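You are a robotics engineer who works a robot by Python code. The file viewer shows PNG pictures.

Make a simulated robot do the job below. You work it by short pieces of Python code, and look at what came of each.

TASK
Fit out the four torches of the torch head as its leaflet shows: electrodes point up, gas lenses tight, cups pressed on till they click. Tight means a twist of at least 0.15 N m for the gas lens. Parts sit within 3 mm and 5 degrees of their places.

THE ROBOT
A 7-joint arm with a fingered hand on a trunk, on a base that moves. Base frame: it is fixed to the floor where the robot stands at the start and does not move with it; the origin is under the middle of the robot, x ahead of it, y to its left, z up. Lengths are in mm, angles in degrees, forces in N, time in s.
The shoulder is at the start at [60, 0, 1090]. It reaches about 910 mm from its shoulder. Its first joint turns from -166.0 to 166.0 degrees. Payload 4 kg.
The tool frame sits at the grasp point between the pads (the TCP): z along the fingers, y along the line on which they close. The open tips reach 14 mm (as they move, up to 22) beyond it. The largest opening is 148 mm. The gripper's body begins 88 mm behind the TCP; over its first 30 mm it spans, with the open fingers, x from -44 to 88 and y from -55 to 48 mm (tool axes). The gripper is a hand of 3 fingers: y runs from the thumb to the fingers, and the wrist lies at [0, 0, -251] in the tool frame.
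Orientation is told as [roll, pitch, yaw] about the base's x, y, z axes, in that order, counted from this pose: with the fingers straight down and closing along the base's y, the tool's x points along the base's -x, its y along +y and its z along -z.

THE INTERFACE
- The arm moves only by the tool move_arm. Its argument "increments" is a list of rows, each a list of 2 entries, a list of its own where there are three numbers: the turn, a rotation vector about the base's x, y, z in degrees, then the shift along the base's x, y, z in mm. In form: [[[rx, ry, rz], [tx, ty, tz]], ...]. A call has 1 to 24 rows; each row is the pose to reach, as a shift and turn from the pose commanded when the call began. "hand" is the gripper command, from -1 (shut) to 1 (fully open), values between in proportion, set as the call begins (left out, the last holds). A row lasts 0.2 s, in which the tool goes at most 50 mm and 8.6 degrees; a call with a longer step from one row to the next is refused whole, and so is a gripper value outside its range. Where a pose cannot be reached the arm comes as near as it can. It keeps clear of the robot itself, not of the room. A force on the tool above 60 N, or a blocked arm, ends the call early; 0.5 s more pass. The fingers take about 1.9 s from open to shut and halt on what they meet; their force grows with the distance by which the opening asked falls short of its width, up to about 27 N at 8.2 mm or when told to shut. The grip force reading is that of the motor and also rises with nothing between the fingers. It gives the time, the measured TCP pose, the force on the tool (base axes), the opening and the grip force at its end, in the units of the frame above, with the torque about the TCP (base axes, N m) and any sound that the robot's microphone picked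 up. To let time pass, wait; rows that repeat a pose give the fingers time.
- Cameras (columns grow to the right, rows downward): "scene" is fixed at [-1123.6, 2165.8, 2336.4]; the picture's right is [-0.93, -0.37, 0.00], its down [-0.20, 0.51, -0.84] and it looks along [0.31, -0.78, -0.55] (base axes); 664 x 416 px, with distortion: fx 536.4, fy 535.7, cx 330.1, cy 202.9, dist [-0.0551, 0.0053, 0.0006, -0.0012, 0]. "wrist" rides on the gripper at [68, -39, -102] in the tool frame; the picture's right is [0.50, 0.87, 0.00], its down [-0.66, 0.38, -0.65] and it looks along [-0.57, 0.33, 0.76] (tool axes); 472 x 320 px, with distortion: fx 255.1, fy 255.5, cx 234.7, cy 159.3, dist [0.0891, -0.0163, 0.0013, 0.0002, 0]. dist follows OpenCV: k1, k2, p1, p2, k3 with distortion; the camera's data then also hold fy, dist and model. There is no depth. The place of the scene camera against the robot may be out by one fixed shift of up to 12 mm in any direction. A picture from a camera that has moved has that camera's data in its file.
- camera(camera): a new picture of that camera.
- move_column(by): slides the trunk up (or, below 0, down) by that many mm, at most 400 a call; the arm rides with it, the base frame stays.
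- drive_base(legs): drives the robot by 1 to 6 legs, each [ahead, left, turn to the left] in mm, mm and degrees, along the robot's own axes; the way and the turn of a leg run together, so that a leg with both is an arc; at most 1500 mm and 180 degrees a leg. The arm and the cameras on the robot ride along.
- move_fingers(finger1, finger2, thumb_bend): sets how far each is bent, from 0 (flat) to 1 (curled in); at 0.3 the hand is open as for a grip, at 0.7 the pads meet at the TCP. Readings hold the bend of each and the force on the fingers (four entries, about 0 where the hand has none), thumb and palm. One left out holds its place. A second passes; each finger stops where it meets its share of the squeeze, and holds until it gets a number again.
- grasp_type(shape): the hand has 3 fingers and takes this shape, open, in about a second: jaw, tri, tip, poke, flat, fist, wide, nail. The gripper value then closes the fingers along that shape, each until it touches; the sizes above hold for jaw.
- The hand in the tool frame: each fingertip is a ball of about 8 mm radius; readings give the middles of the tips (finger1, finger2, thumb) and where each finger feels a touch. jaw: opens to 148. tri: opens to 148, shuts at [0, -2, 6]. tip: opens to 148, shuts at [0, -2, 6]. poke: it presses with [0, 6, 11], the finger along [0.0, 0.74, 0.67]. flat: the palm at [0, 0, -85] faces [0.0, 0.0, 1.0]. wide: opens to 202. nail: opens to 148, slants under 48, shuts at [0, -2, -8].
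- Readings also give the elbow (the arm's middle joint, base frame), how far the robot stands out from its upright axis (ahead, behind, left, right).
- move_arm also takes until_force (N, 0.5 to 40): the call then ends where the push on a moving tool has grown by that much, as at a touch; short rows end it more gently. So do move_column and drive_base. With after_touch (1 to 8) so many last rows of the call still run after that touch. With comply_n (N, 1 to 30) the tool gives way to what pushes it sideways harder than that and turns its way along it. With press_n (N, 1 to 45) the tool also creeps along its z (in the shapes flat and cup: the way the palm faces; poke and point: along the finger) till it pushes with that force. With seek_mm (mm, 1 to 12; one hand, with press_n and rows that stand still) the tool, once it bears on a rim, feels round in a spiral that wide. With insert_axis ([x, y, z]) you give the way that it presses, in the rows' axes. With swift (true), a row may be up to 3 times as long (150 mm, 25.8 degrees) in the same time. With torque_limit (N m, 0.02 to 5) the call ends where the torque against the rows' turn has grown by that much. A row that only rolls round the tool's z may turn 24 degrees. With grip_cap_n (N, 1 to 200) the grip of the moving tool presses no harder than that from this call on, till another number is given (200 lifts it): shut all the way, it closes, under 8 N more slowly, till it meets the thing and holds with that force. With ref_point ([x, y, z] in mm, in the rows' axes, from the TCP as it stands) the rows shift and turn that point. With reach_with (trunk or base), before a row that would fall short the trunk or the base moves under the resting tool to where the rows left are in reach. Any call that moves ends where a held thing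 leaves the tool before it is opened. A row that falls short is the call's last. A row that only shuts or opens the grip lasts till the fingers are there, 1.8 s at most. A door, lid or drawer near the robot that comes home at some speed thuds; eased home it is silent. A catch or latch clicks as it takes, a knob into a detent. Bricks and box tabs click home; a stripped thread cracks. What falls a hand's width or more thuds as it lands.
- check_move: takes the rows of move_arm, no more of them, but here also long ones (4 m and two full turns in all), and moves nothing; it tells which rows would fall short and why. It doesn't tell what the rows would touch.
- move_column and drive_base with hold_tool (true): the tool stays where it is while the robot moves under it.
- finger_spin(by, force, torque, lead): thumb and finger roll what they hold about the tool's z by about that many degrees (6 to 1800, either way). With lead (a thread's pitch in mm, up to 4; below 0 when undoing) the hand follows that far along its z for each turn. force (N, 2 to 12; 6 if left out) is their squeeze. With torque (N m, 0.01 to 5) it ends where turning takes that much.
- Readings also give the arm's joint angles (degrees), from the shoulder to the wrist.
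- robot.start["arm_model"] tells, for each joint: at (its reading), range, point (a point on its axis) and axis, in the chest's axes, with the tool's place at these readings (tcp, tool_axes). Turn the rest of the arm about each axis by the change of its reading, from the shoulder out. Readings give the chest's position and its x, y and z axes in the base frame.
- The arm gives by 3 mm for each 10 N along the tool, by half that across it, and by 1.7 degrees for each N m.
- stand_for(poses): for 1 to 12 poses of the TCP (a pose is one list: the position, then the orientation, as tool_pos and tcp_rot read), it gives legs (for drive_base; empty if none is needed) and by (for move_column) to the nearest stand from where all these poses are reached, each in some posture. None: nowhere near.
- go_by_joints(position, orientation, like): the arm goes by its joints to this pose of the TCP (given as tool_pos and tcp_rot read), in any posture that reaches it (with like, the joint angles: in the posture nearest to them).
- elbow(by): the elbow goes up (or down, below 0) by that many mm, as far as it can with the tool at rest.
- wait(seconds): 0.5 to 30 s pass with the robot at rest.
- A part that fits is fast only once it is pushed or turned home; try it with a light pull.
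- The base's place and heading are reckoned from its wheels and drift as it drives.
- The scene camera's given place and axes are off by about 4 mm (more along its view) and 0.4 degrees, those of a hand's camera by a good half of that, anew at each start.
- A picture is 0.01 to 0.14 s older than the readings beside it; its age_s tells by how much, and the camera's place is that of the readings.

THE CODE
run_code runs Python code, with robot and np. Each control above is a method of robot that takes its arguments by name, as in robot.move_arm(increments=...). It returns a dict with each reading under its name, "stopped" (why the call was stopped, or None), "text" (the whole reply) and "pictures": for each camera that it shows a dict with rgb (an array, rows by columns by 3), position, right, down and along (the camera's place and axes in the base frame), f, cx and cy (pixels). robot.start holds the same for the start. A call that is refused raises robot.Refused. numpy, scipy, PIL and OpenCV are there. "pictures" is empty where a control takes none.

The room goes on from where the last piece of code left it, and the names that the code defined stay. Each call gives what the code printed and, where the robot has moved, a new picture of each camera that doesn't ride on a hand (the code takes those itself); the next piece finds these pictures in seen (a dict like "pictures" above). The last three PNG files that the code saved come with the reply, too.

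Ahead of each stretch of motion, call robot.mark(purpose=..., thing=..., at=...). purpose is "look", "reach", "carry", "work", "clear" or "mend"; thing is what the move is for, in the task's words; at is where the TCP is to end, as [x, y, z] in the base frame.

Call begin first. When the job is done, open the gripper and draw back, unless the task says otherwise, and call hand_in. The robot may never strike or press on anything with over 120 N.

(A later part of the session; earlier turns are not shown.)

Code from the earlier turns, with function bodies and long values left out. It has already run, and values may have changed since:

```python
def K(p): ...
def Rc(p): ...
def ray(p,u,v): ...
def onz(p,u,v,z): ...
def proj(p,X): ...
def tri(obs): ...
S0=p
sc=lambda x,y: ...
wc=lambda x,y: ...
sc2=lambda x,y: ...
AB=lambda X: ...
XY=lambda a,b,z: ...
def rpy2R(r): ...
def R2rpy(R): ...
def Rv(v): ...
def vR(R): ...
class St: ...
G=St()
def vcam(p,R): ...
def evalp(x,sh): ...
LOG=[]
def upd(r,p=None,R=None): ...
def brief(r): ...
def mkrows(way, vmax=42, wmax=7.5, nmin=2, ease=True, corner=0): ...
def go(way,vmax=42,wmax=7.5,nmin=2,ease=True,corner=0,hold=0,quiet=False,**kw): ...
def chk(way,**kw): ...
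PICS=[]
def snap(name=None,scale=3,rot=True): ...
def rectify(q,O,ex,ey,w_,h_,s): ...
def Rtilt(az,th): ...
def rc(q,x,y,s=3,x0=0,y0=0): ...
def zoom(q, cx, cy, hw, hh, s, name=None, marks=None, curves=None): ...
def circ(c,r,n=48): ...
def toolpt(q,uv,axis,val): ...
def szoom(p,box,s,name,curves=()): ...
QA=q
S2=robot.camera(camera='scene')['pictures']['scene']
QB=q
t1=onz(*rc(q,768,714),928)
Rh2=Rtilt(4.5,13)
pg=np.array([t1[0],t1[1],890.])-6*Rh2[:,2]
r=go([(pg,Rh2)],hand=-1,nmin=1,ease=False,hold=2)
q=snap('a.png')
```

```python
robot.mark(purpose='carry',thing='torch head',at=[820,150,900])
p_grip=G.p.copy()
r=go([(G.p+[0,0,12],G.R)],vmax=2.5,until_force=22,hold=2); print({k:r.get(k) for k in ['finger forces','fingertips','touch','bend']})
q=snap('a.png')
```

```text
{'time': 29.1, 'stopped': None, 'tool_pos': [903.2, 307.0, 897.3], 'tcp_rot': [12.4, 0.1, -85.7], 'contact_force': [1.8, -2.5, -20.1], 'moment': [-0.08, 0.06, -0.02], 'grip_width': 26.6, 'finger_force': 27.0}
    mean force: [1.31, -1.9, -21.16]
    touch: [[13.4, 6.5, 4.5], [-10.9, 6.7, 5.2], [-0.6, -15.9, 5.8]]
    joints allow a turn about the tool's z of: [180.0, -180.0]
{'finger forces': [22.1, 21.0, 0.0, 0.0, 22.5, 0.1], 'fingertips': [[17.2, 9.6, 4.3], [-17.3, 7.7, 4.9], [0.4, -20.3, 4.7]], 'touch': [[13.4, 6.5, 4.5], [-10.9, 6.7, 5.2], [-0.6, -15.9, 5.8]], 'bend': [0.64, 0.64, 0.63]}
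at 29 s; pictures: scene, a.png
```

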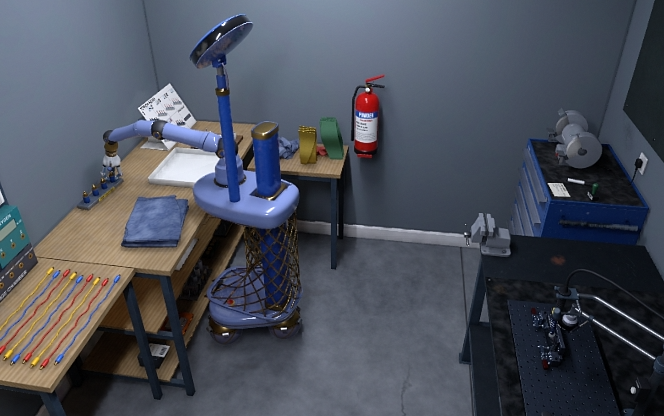

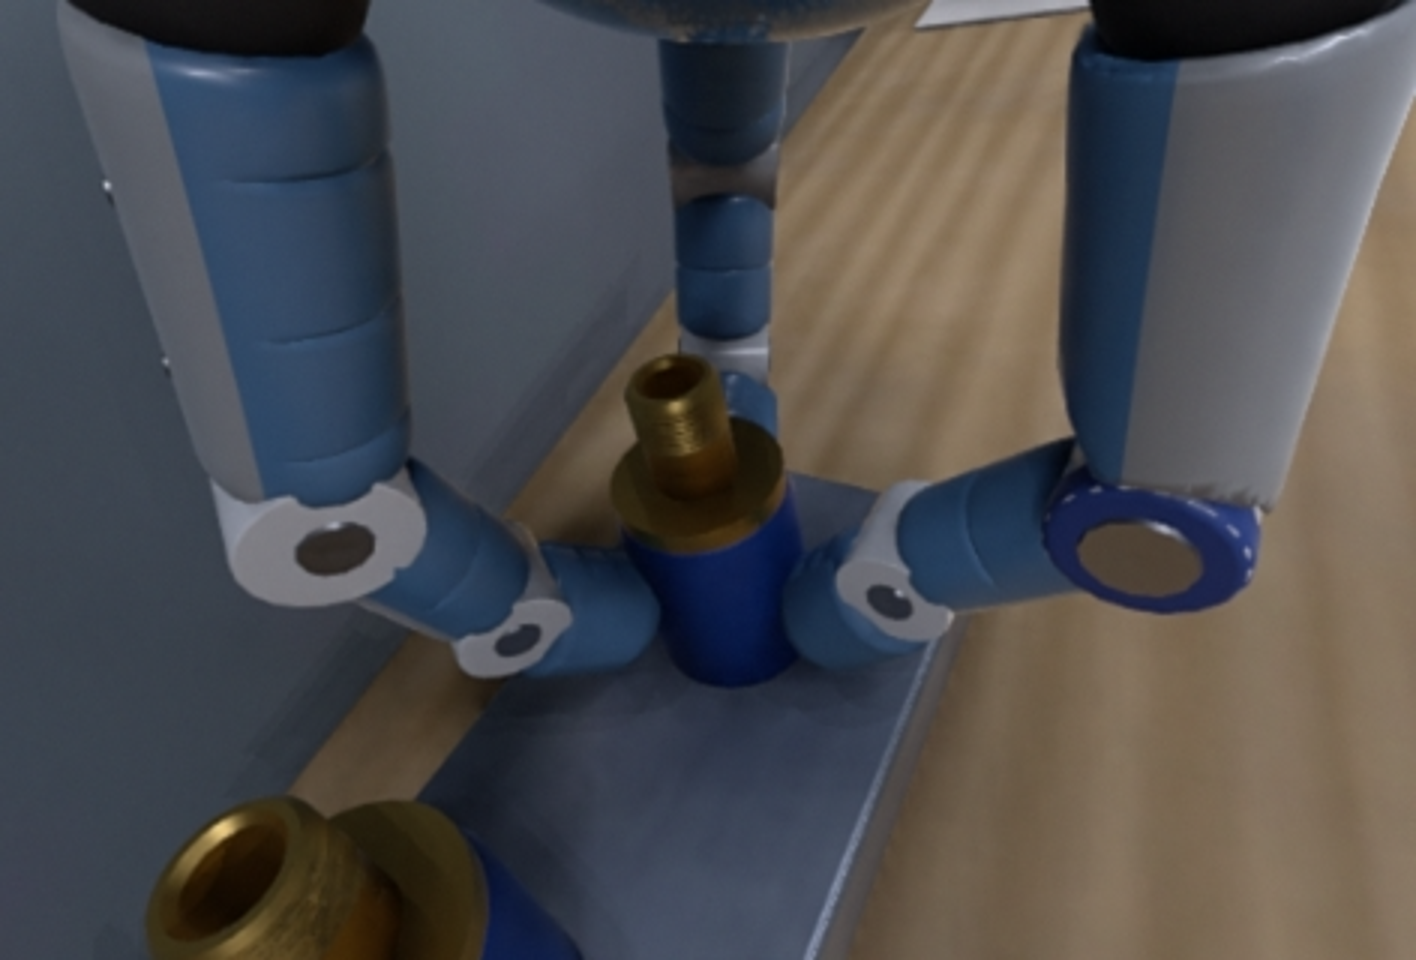

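```python
m0=G.mp.copy()
r=go([(G.p+[-14,0,3],G.R)],vmax=3,until_force=10,hold=2); print({k:r.get(k) for k in ['finger forces','fingertips','touch','bend','chest position','chest axes']}); print(G.mp-m0)
q=snap('a.png')
```

```text
{'time': 30.9, 'stopped': None, 'tool_pos': [890.6, 306.7, 907.9], 'tcp_rot': [12.8, 0.0, -85.6], 'contact_force': [1.9, -0.7, -23.7], 'moment': [-0.14, 0.11, -0.01], 'grip_width': 26.2, 'finger_force': 26.9}
    mean force: [1.04, -0.89, -23.68]
    touch: [[14.2, 8.0, 4.7], [-12.2, 6.7, 5.3], [0.8, -16.0, 7.3]]
    joints allow a turn about the tool's z of: [190.0, -190.0]
{'finger forces': [22.1, 20.7, 0.1, 0.0, 21.3, 0.1], 'fingertips': [[18.5, 11.4, 5.6], [-17.2, 6.3, 5.9], [0.4, -20.3, 4.7]], 'touch': [[14.2, 8.0, 4.7], [-12.2, 6.7, 5.3], [0.8, -16.0, 7.3]], 'bend': [0.63, 0.65, 0.63], 'chest position': [150.3, 220.1, 1155.7], 'chest axes': [[0.9999, -0.01, -0.0022], [0.01, 0.9999, -0.0002], [0.0022, 0.0002, 1.0]]}
[-12.6  -0.3  10.6]
at 31 s; pictures: scene, a.png
```

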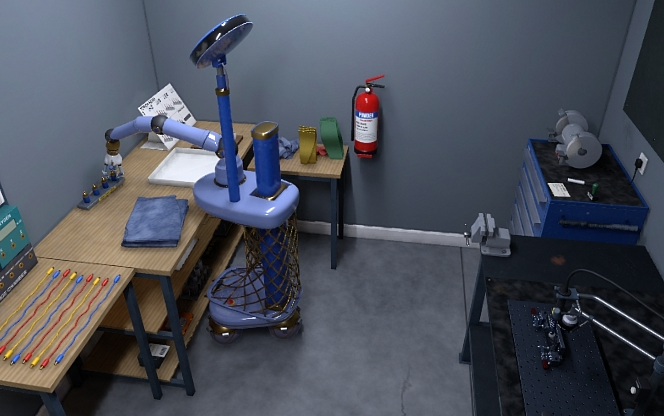

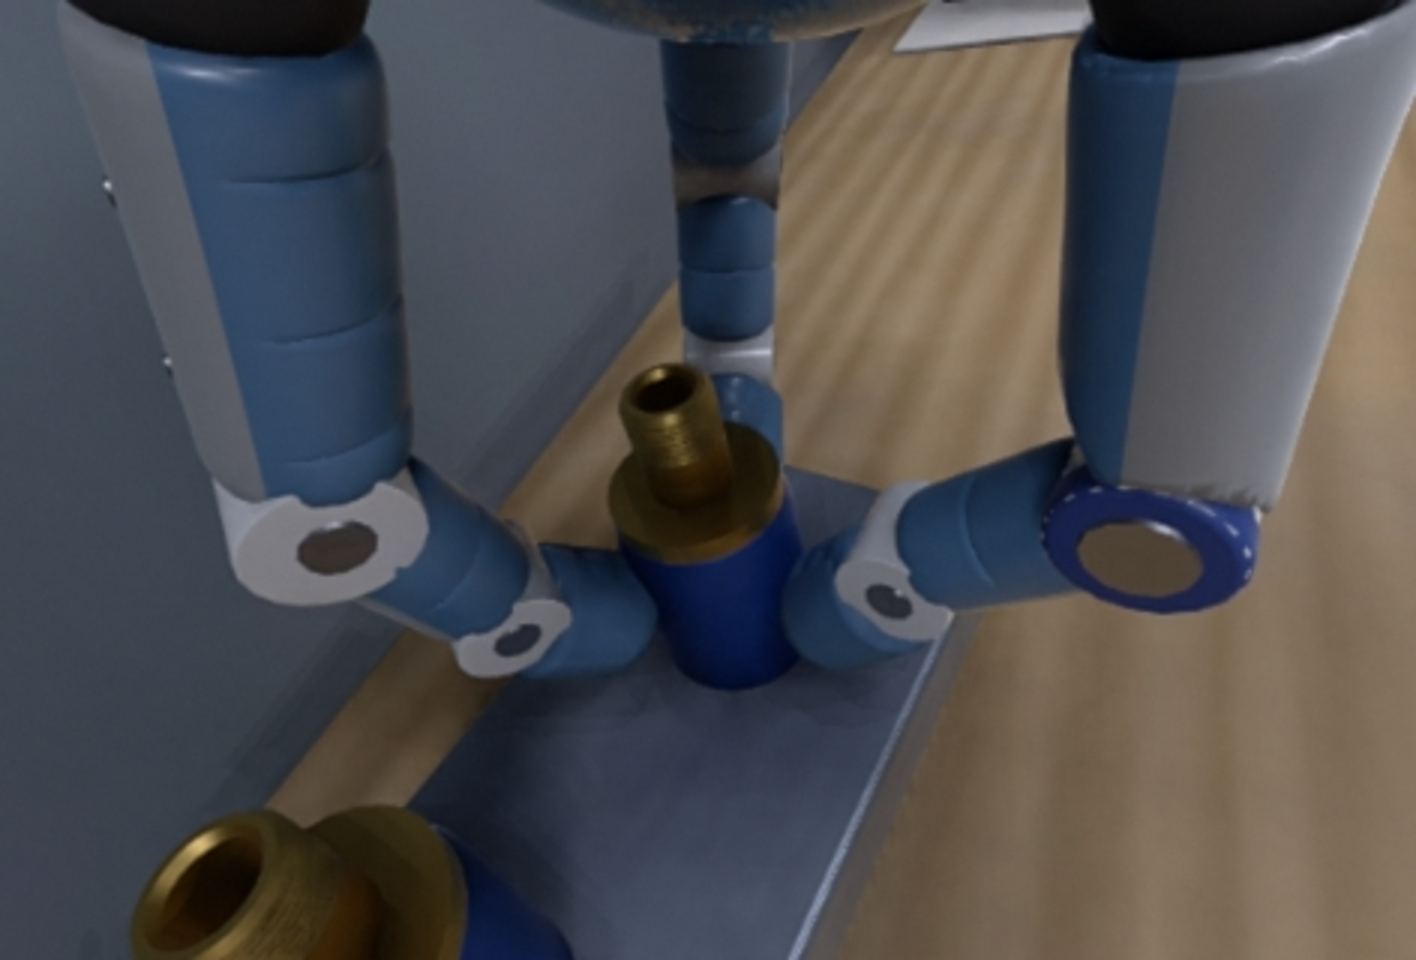

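```python
def tract(path,phi0,L=246):
    P=np.array(path,float); far=P[0]+L*np.array([np.sin(np.radians(phi0)),np.cos(np.radians(phi0))]); out=[]
    for i in range(len(P)-1):
        n=int(np.linalg.norm(P[i+1]-P[i])/2)+1
        for s in np.linspace(0,1,n,endpoint=False)+1/n:
            p_=P[i]+(P[i+1]-P[i])*s; v=far-p_; v/=np.linalg.norm(v); far=p_+L*v
            uu=np.array([v[1],-v[0]]); c=p_-35*uu-44*v
            out.append((*p_,np.degrees(np.arctan2(v[0],v[1])),*c,*(p_+216*v)))
    return np.array(out)
t_now=AB(G.mp+5*G.mR[:,2]); print(t_now)
path=[t_now[:2],(880,92),(842,75),(824,40),(816,-40),(808,-150),(803,-268)]
o=tract(path,12)
for k in o[::15]: print(k, 'gap to tray',round(k[3]-(757+(k[4]-48)*11/360),1))
print(o[-1])
R_d0=G.R.copy(); z_d=G.p[2]; off_d=G.p-XY(t_now[0],t_now[1],z_d)
def dragpose(k): 
    Rz=Rv([0,0,-(k[2]-12)]); return (XY(k[0],k[1],z_d)+Rz@off_d,Rz@R_d0)
print(off_d)
chk([dragpose(k) for k in o[10::10]]+[dragpose(o[-1])],vmax=30)
```

```text
[938.6  91.  903. ]
[936.7  91.   12.4 893.   55.6 983.2 301.9] gap to tray 135.8
[907.4  91.5  19.  859.9  61.3 977.8 295.7] gap to tray 102.5
[878.2  91.2  25.3 827.8  66.3 970.4 286.5] gap to tray 70.2
[851.   79.   29.6 798.9  58.1 957.6 266.9] gap to tray 41.6
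[833.   57.5  30.6 780.5  37.5 943.  243.4] gap to tray 23.8
[823.   30.2  29.4 770.9   9.1 929.2 218.4] gap to tray 15.1
[820.1   1.   26.8 769.  -22.5 917.6 193.7] gap to tray 14.2
[817.2 -28.3  24.5 767.1 -53.8 906.8 168.2] gap to tray 13.2
[814.7 -57.7  22.3 765.6 -85.1 896.7 142.1] gap to tray 12.7
[ 812.6  -87.1   20.3  764.5 -116.3  887.5  115.4] gap to tray 12.5
[ 810.4 -116.6   18.5  763.3 -147.2  879.    88.2] gap to tray 12.2
[ 808.3 -146.1   16.9  762.  -178.   871.1   60.6] gap to tray 11.9
[ 806.9 -175.6   15.3  761.5 -208.8  863.9   32.8] gap to tray 12.4
[ 805.7 -205.1   13.9  761.1 -239.4  857.4    4.6] gap to tray 12.9
[ 804.4 -234.6   12.6  760.7 -269.9  851.5  -23.8] gap to tray 13.4
[ 803.2 -264.1   11.4  760.1 -300.2  846.   -52.4] gap to tray 13.8
[ 803.  -268.    11.3  760.1 -304.3  845.3  -56.2]
[-3.7  0.6  0. ]
every row is in reach
fingertips at the last pose, as now bent (base frame): [[851.0, -55.0, 908.0], [850.0, -90.0, 908.0], [822.0, -75.0, 902.0]]
at 31 s; pictures: scene
```

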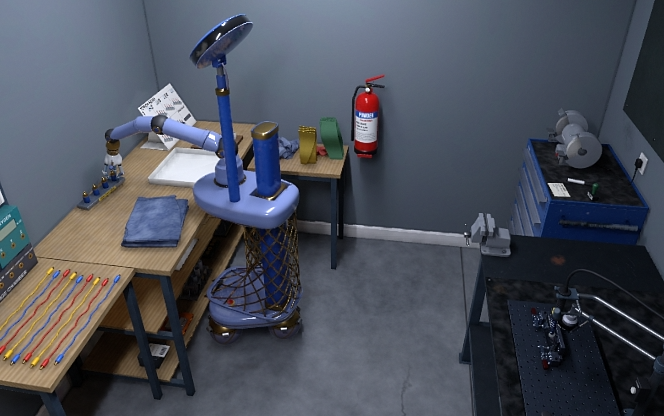

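```python
robot.mark(purpose='carry',thing='torch head',at=XY(803,-268,896).round().tolist())
def nearest(b): return int(np.argmin(abs(o[:,1]-b)))
i1=nearest(30)
r=go([dragpose(k) for k in o[6:i1:6]]+[dragpose(o[i1])],vmax=13,wmax=3); print({k:r.get(k) for k in ['finger forces','fingertips','touch']})
q=snap('a.png')
```

```text
{'time': 33.0, 'stopped': 'stopped in row 9: the held thing left the tool; the commanded pose is now the measured one', 'tool_pos': [817.2, 280.2, 923.0], 'tcp_rot': [14.5, 0.5, -102.3], 'contact_force': [1.6, 0.0, 1.6], 'moment': [0.04, -0.04, -0.02], 'grip_width': 12.4, 'finger_force': 27.3}
    touch: [[19.6, 14.3, -4.1], -, -]
    joints allow a turn about the tool's z of: [190.0, -230.0]
    stopped in row 9: the held thing left the tool; the commanded pose is now the measured one
{'finger forces': [1.5, 0.0, 0.0, 0.0, 0.1, 0.0], 'fingertips': [[-1.1, 10.6, 0.3], [-2.3, -0.8, -1.0], [0.8, -10.0, 2.3]], 'touch': [[19.6, 14.3, -4.1], None, None]}
at 33 s; pictures: scene, a.png
```

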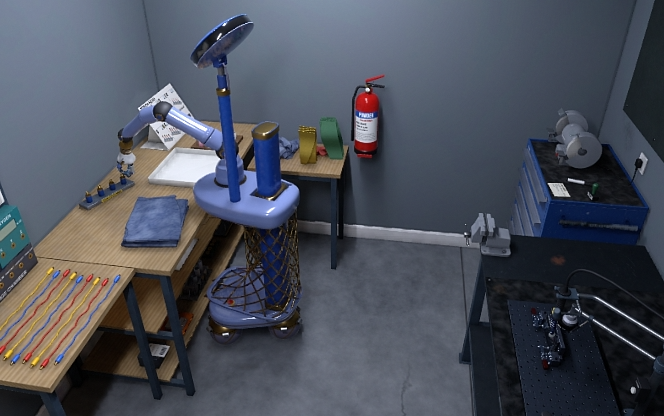

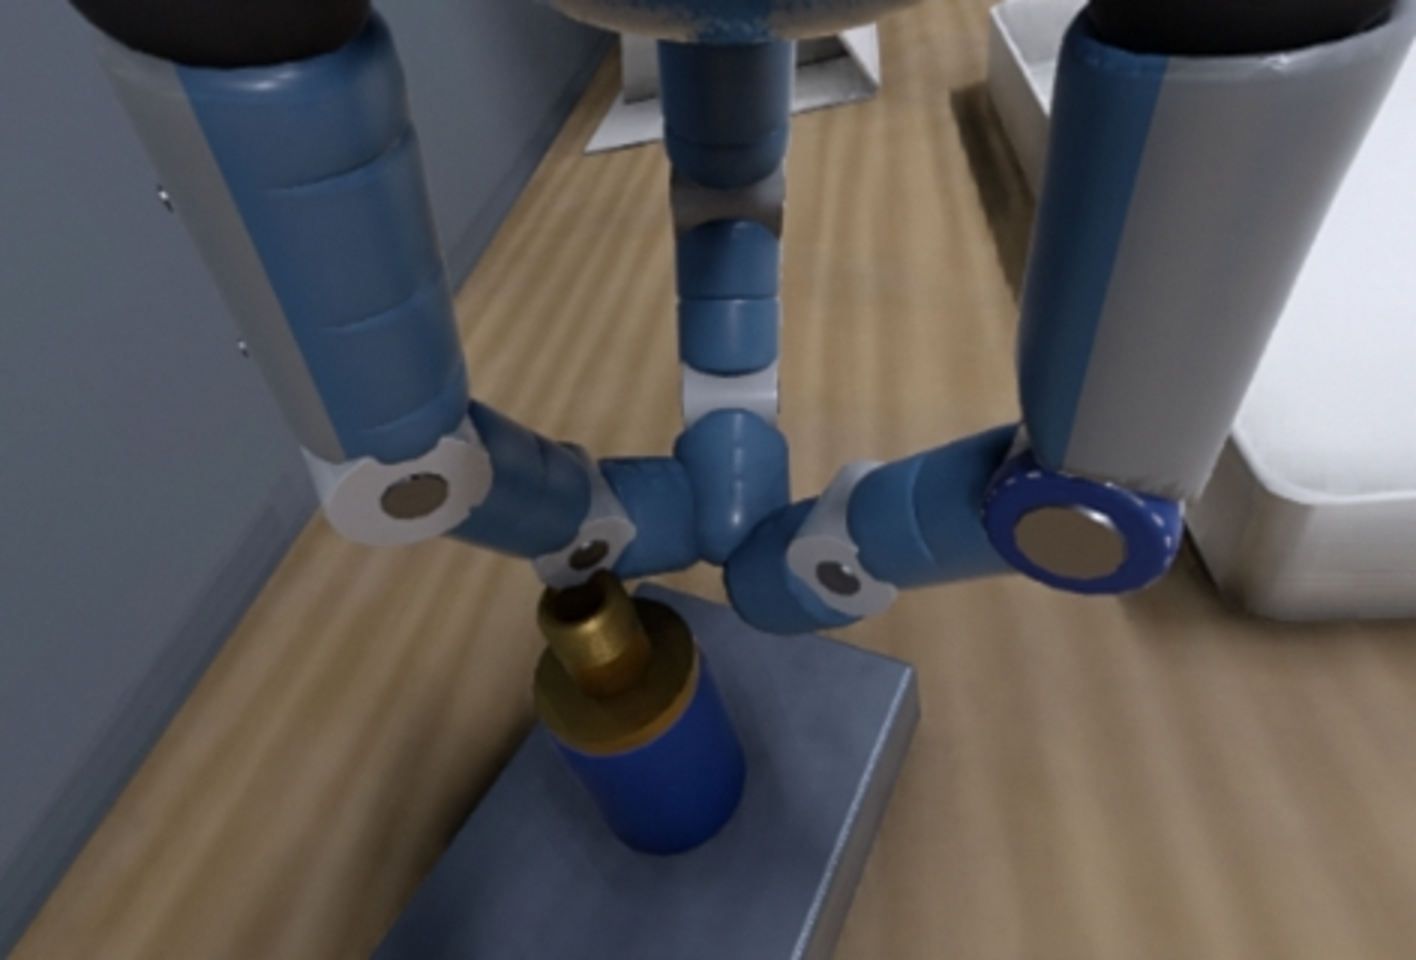

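```python
QC=q
for n,px,z in [('t1',(577,601),928),('c front',(913,665),869),('c back',(642,584),869),('front edge',(797,958),869),('back edge',(372,958),869),('tray',(1262,612),850)]:
    X=onz(*rc(q,*px),z); print(n,X,AB(X))
S3=seen['scene']
szoom(S3,(70,150,150,220),14,'a.png'); szoom(S0,(70,150,150,220),14,'b.png')
print(LOG[-1])
```

```text
t1 [830.2 302.6 928. ] [877.9 101.2 928. ]
c front [788.  267.2 869. ] [828.6  76.6 869. ]
c back [857.1 255.1 869. ] [892.9  48.7 869. ]
front edge [799.5 325.2 869. ] [853.3 130.3 869. ]
back edge [875.1 344.  869. ] [931.2 131.  869. ]
tray [720.1 227.6 850. ] [753.3  53.9 850. ]
time: 33.0
tool_pos: [817.2, 280.2, 923.0]
tcp_rot: [14.5, 0.5, -102.3]
contact_force: [1.6, 0.0, 1.6]
moment: [0.04, -0.04, -0.02]
grip_width: 12.4
finger_force: 27.3
shape: jaw
bend: [0.73, 0.74, 0.67]
finger forces: [1.5, 0.0, 0.0, 0.0, 0.1, 0.0]
fingertips: [[-1.1, 10.6, 0.3], [-2.3, -0.8, -1.0], [0.8, -10.0, 2.3]]
touch: [[19.6, 14.3, -4.1], -, -]
joint angles: [-18.8, 51.3, -17.1, 79.6, 14.2, 37.3, 11.0]
elbow: [483.4, 299.6, 1335.7]
joints allow a turn about the tool's z of: [190.0, -230.0]
trunk travel left (down, up): [-591.0, -1.0]
robot x, y, heading: [148.2, 218.2, -0.7]
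stands out: [707.0, 343.0, 328.0, 323.0]
chest position: [147.7, 219.7, 1154.3]
chest axes: [[1.0, -0.0099, 0.0], [0.0099, 1.0, -0.0001], [0.0, 0.0001, 1.0]]
stopped in row 9: the held thing left the tool; the commanded pose is now the measured one
at 33 s; pictures: a.png, b.png
```

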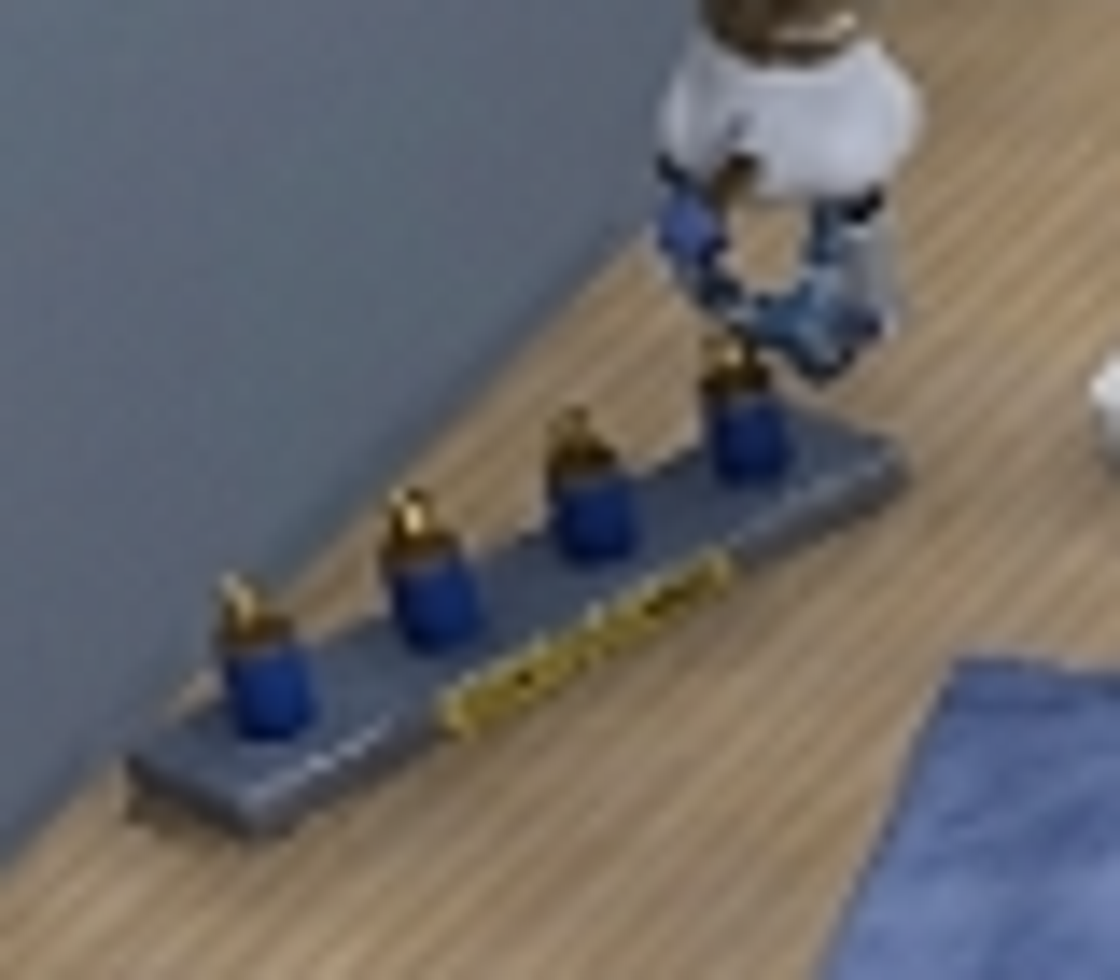

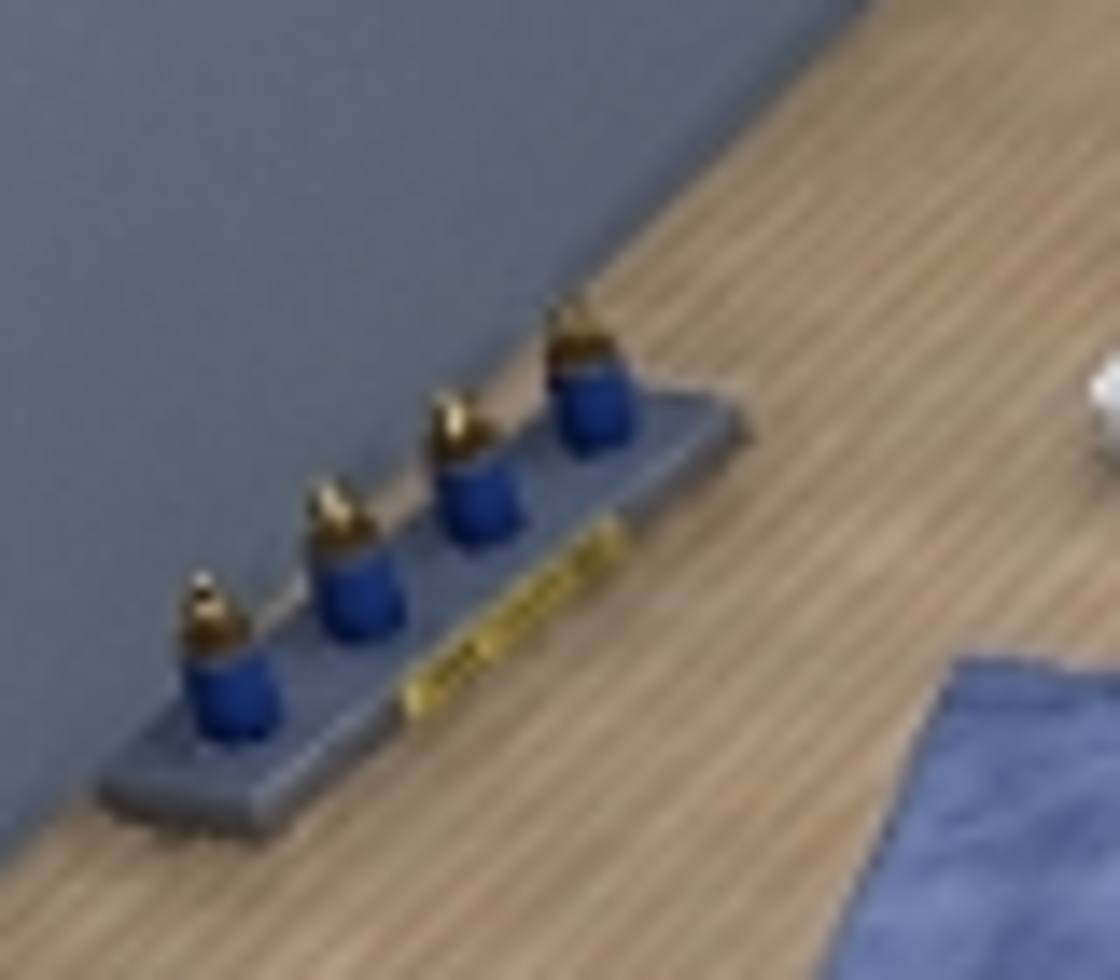

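```python
print([ (i,x['r'].get('grip_width')) for i,x in enumerate(PICS)])
def tp0(px,x):
    c=vcam(np.zeros(3),np.eye(3)); c['position']=np.array([68,-39,-102.]); o,d=ray(*rc(c,*px)); return o+d*(x-o[0])/d[0]
for n,a,b,tip in [('r82',(1360,580),(1315,787),82),('r45',(1333,580),(1046,667),45),('r20',(1138,558),(888,600),20.3),('r10',(1070,540),(838,577),10)]:
    for x1,x2 in ((11,9),):
        A=tp0(a,x1);B=tp0(b,x2);print(n,A,B,np.linalg.norm((A-B)[1:]),np.linalg.norm(B[1:]-[-tip,5.5]))
```

```text
[(0, 147.7), (1, 147.7), (2, 147.7), (3, 64.5), (4, 64.4), (5, 49.2), (6, 49.4), (7, 49.4), (8, 73.9), (9, 73.9), (10, 27.4), (11, 26.6), (12, 26.2), (13, 12.4)]
r82 [ 11.  -66.  -48.1] [  9.  -79.  -16.1] 34.562543417887035 21.791246245477183
r45 [ 11.  -64.8 -47.1] [  9.  -52.  -15.6] 34.02831997756985 22.227405763805606
r20 [ 11.  -52.6 -41.4] [  9.  -32.2 -14.5] 33.7130239222559 23.28301303535088
r10 [ 11.  -46.9 -40.3] [  9.  -25.  -14.6] 33.76601579620375 25.065792316845833
at 33 s; pictures: none, as the robot has not moved
```

```python
def Ryaw(y): return rpy2R([0,0,y])
def hv(w): return w/73.9-1
t1=np.array([830.2,302.6,928.])
robot.mark(purpose='mend',thing='torch head',at=[830,303,897])
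go([(G.p+[2,2,22],G.R),(np.array([t1[0],t1[1],948.]),Ryaw(-72))],hand=hv(42),vmax=14,wmax=6,corner=0.5)
q=snap(); 
zoom(q,235,110,70,70,8,'a.png',curves=[circ(t1,6.5),circ(t1-[0,0,20],14.2),circ(t1-[0,0,59],15)]);print(G.last['fingertips'])
```

```text
{'time': 36.0, 'stopped': None, 'tool_pos': [829.5, 302.4, 943.8], 'tcp_rot': [-0.3, 0.1, -72.0], 'contact_force': [0.8, 0.2, 0.9], 'moment': [0.02, 0.0, -0.04], 'grip_width': 41.9, 'finger_force': 0.1}
    joints allow a turn about the tool's z of: [200.0, -170.0]
[[26.4, 14.4, 6.1], [-24.8, 14.1, 5.6], [-0.5, -29.5, 6.1]]
at 36 s; pictures: scene, a.png
```

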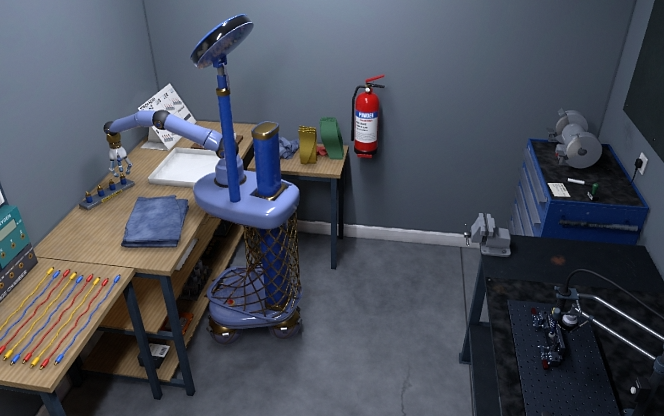

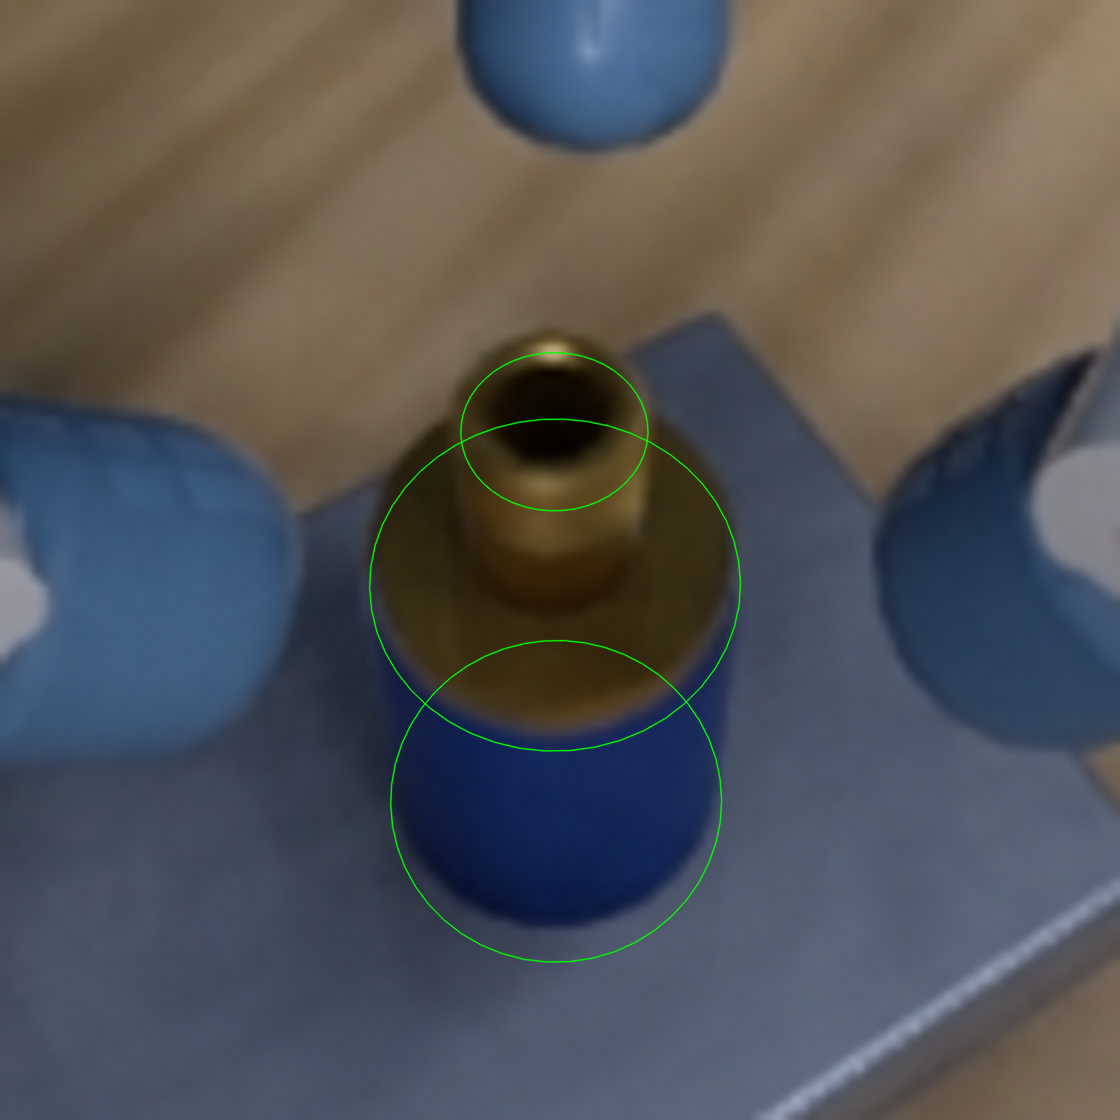

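```python
def sync(): G.p=G.mp.copy(); G.R=G.mR.copy()
sync()
t1=onz(*rc(q,551,410,8,*zoom(q,235,110,70,70,8)[1:]),928); print(t1)
pg=np.array([t1[0],t1[1],895.5]); Rg=Ryaw(-72)
r=go([(pg,Rg)],vmax=16,until_force=6)
r=go([(pg,Rg)],hand=-1,nmin=1,ease=False,hold=3); print({k:r.get(k) for k in ['finger forces','fingertips','touch']})
```

```text
[831.5 301.7 928. ]
{'time': 38.5, 'stopped': None, 'tool_pos': [833.6, 302.7, 897.4], 'tcp_rot': [-0.3, 0.1, -72.0], 'contact_force': [1.2, -0.5, 0.3], 'moment': [0.01, 0.0, 0.03], 'grip_width': 41.9, 'finger_force': 0.1}
    joints allow a turn about the tool's z of: [200.0, -170.0]
{'time': 40.2, 'stopped': None, 'tool_pos': [833.5, 302.2, 897.0], 'tcp_rot': [-0.3, 0.0, -72.0], 'contact_force': [-0.7, -1.7, -0.4], 'moment': [-0.08, -0.01, -0.01], 'grip_width': 23.8, 'finger_force': 19.0}
    mean force: [-0.19, -0.52, 0.26]
    touch: [[14.3, 8.6, 5.3], [-11.9, 7.5, 5.6], [0.1, -13.4, 6.0]]
    joints allow a turn about the tool's z of: [200.0, -170.0]
{'finger forces': [16.0, 17.3, 0.1, 0.0, 17.9, 0.0], 'fingertips': [[17.9, 10.5, 4.6], [-16.9, 9.3, 6.0], [0.1, -19.0, 5.3]], 'touch': [[14.3, 8.6, 5.3], [-11.9, 7.5, 5.6], [0.1, -13.4, 6.0]]}
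at 40 s; pictures: scene
```

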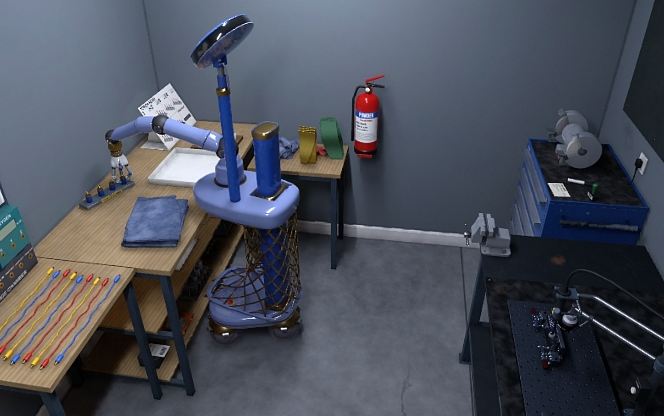

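```python
robot.mark(purpose='carry',thing='torch head',at=XY(806,-215,896).round().tolist())
ax=np.array([np.cos(np.radians(78)),np.sin(np.radians(78)),0])
m0=G.mp.copy()
r=go([(G.p+[0,0,4]-3*ax,G.R),(G.p+[0,0,4]-20*ax,G.R)],vmax=3,until_force=38); print({k:r.get(k) for k in ['finger forces','fingertips','touch']}); print(G.mp-m0)
q=snap('a.png')
```

```text
{'time': 42.3, 'stopped': None, 'tool_pos': [832.0, 292.4, 899.0], 'tcp_rot': [0.2, 0.5, -71.9], 'contact_force': [5.6, 18.5, -7.2], 'moment': [0.22, -0.05, -0.04], 'grip_width': 23.2, 'finger_force': 26.8}
    touch: [[22.0, 12.8, 7.0], [-6.6, 7.8, 5.5], [0.7, -8.1, 3.5]]
    joints allow a turn about the tool's z of: [200.0, -170.0]
{'finger forces': [32.8, 17.8, 0.1, 0.1, 16.0, 0.0], 'fingertips': [[25.0, 15.3, 6.9], [-11.4, 10.0, 5.5], [-0.2, -12.8, 2.2]], 'touch': [[22.0, 12.8, 7.0], [-6.6, 7.8, 5.5], [0.7, -8.1, 3.5]]}
[-1.5 -9.8  2. ]
at 42 s; pictures: scene, a.png
```

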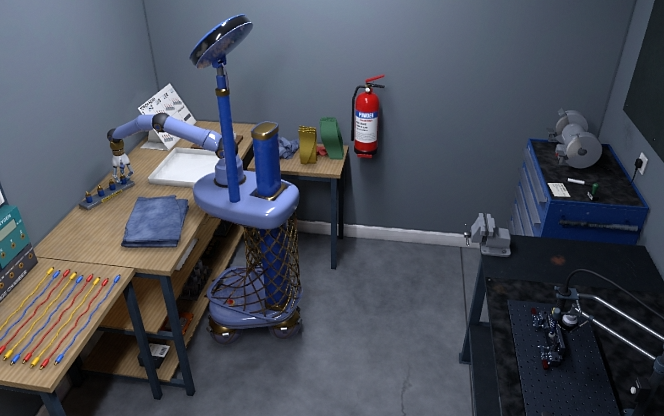

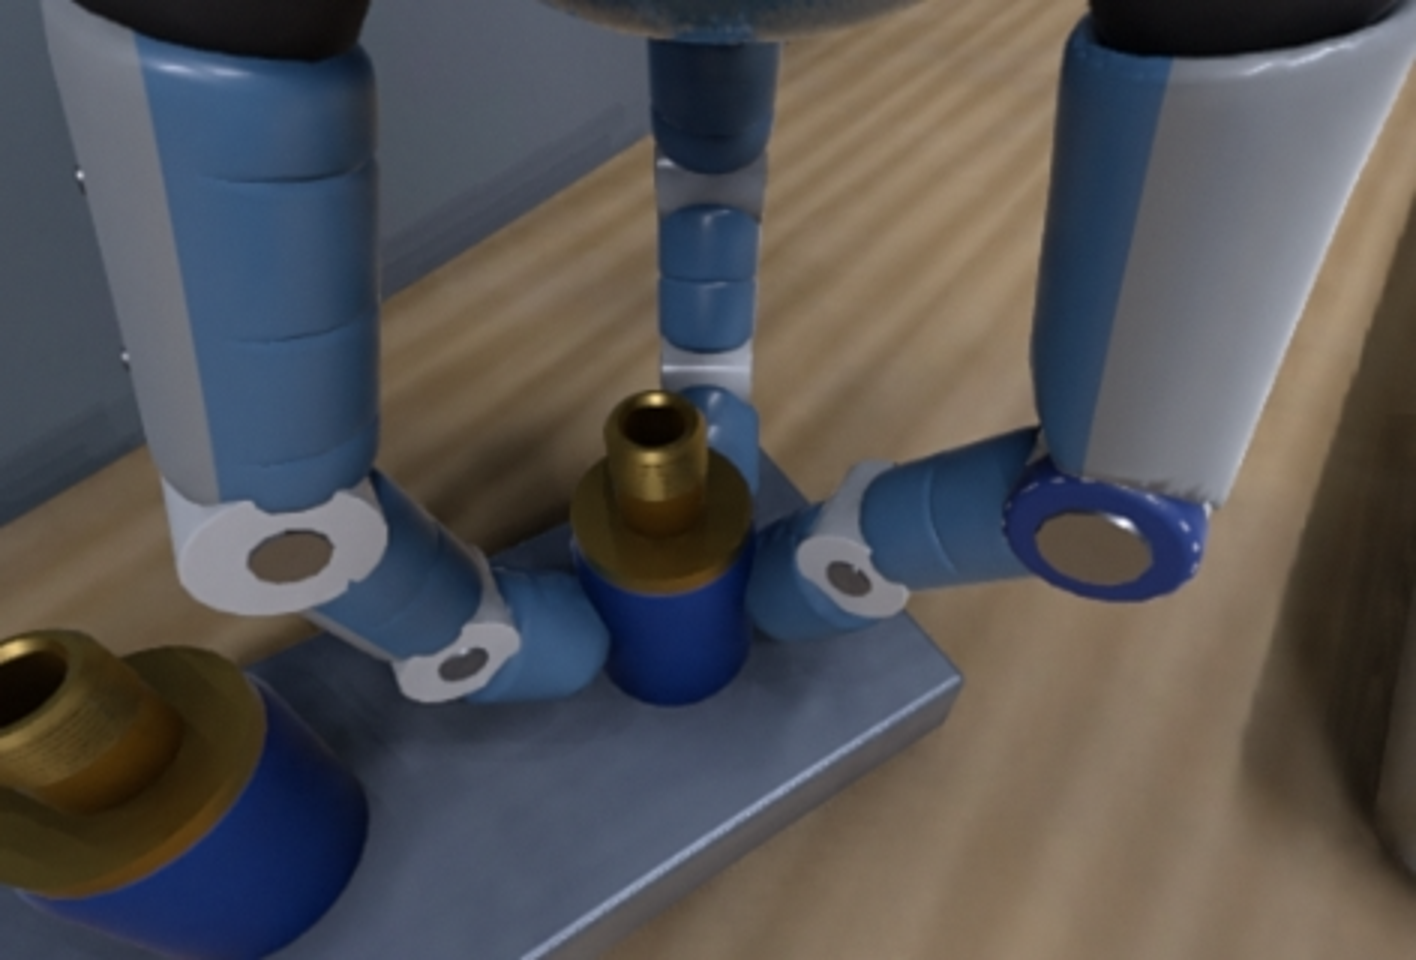

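```python
m0=G.mp.copy()
r=go([(G.p+[0,0,7]-2*ax,G.R)],vmax=2,hold=1); print({k:r.get(k) for k in ['finger forces','fingertips','touch']}); print(G.mp-m0)
q=snap('a.png')
```

```text
{'time': 43.9, 'stopped': None, 'tool_pos': [830.1, 287.8, 903.0], 'tcp_rot': [-0.1, 0.1, -71.9], 'contact_force': [6.3, 13.8, -15.0], 'moment': [0.03, -0.04, 0.02], 'grip_width': 23.3, 'finger_force': 27.5}
    touch: [[25.4, 15.2, 8.8], [-1.4, 0.6, 1.1], [1.0, -3.4, 1.5]]
    joints allow a turn about the tool's z of: [200.0, -170.0]
{'finger forces': [32.9, 16.8, 0.0, 0.0, 16.5, 0.0], 'fingertips': [[29.0, 17.3, 8.8], [-7.6, 0.4, 0.3], [0.0, -7.6, 0.8]], 'touch': [[25.4, 15.2, 8.8], [-1.4, 0.6, 1.1], [1.0, -3.4, 1.5]]}
[-1.9 -4.6  4. ]
at 44 s; pictures: scene, a.png
```

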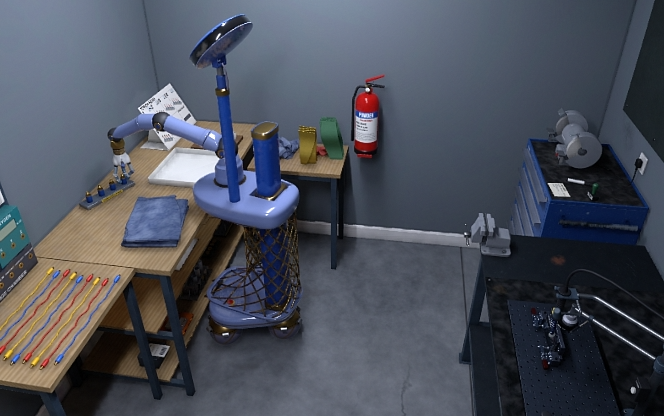

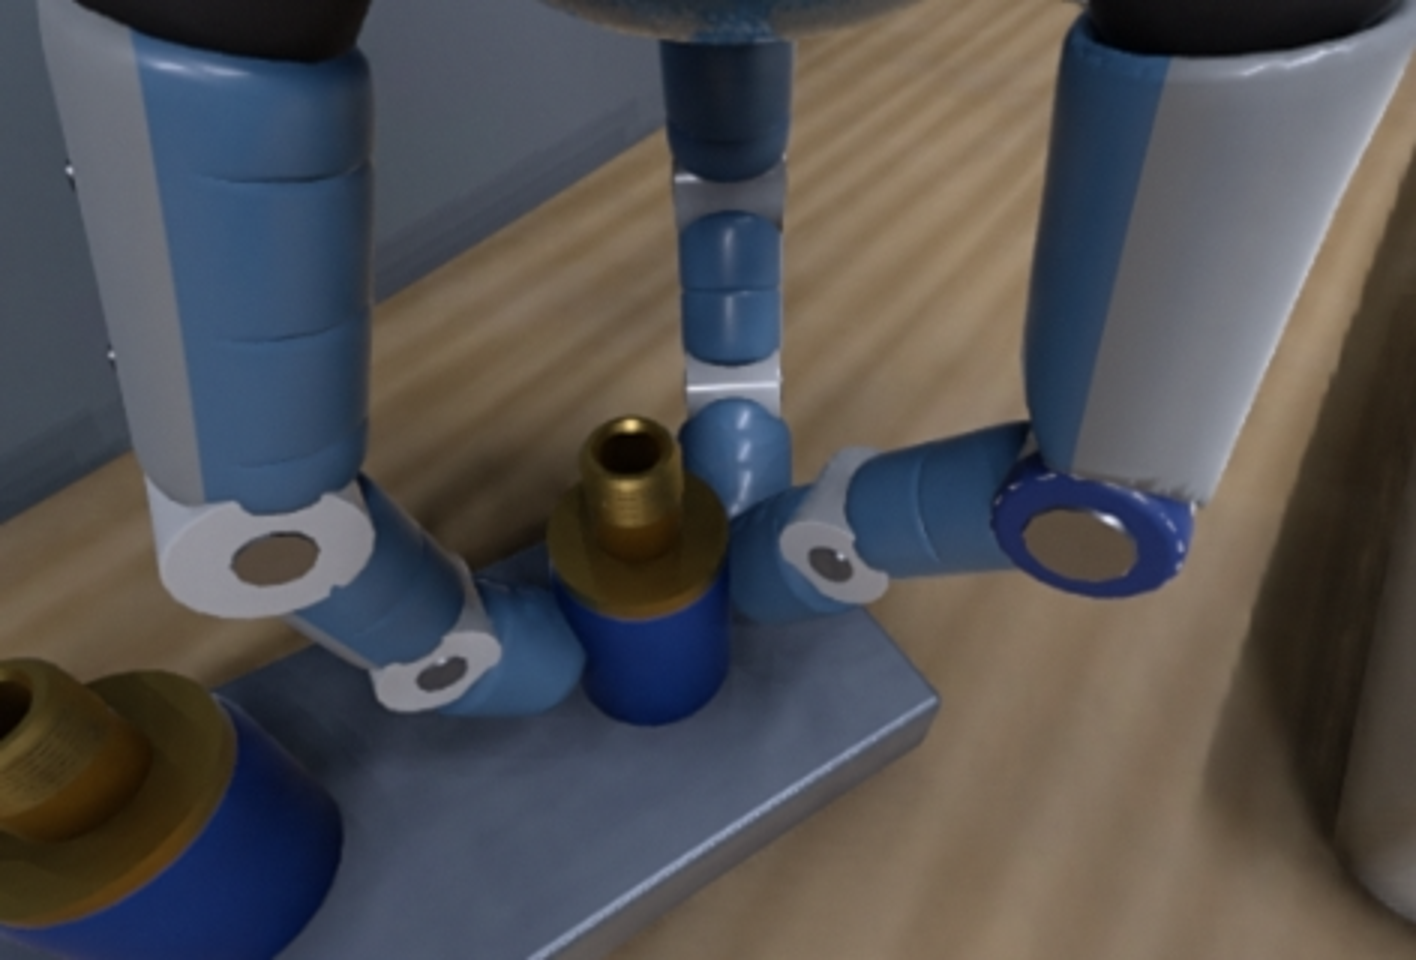

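```python
robot.mark(purpose='mend',thing='torch head',at=[832,301,892])
r=go([(pg+[0,0,0.5],Rg)],vmax=8)
r=go([(pg+[0,0,0.5],Rg)],hand=hv(44),nmin=1,ease=False)
q=snap('b.png')
for z in (880,890,900,910):
    top=onz(*wc(1258,10),z); o_,d_=ray(*wc(1197,10)); nrm=np.array([0.774,-0.633,0]); t=((top-o_)@nrm)/(d_@nrm); print(z,top,o_+t*d_)
for P in ([*XY(915,400,950),0,0,0],[*XY(915,-100,950),0,0,0],[*XY(880,-350,1000),0,0,0],[*XY(930,170,900),0,0,0],[*XY(950,170,900),0,0,0]):
    r=robot.stand_for(poses=[[float(v) for v in P]]); print(np.round(P),r['text'].replace('\n',' '))
S2=robot.camera(camera='scene')['pictures']['scene']
szoom(S2,(170,155,310,245),10,'a.png')
```

```text
{'time': 45.2, 'stopped': None, 'tool_pos': [830.8, 289.8, 902.0], 'tcp_rot': [-0.3, -0.6, -72.0], 'contact_force': [-5.5, -21.2, 4.5], 'moment': [0.07, 0.04, 0.3], 'grip_width': 24.5, 'finger_force': 27.6}
    touch: [[24.0, 11.9, 8.1], [-3.1, -1.5, 2.5], [2.1, -7.8, 1.7]]
    joints allow a turn about the tool's z of: [200.0, -170.0]
{'time': 48.0, 'stopped': None, 'tool_pos': [831.2, 289.4, 901.9], 'tcp_rot': [-0.1, -0.3, -71.3], 'contact_force': [0.6, 1.8, 1.3], 'moment': [0.06, -0.03, 0.01], 'grip_width': 44.7, 'finger_force': 0.2}
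    mean force: [-0.4, 0.39, 0.39]
    touch: [[24.2, 11.3, 7.2], -, -]
    joints allow a turn about the tool's z of: [200.0, -170.0]
880 [176.5 -63.1 880. ] [182.6 -55.6 827. ]
890 [177.9 -69.3 890. ] [183.8 -62.  838.4]
900 [179.2 -75.4 900. ] [185.  -68.3 849.8]
910 [180.5 -81.5 910. ] [186.2 -74.6 861.1]
[797. 602. 950.   0.   0.   0.] legs: None by: None
[913. 116. 950.   0.   0.   0.] legs: None by: None
[ 937. -136. 1000.    0.    0.    0.] legs: None by: None
[865. 382. 900.   0.   0.   0.] legs: None by: None
[884. 386. 900.   0.   0.   0.] legs: None by: None
at 48 s; pictures: scene, b.png, a.png
```

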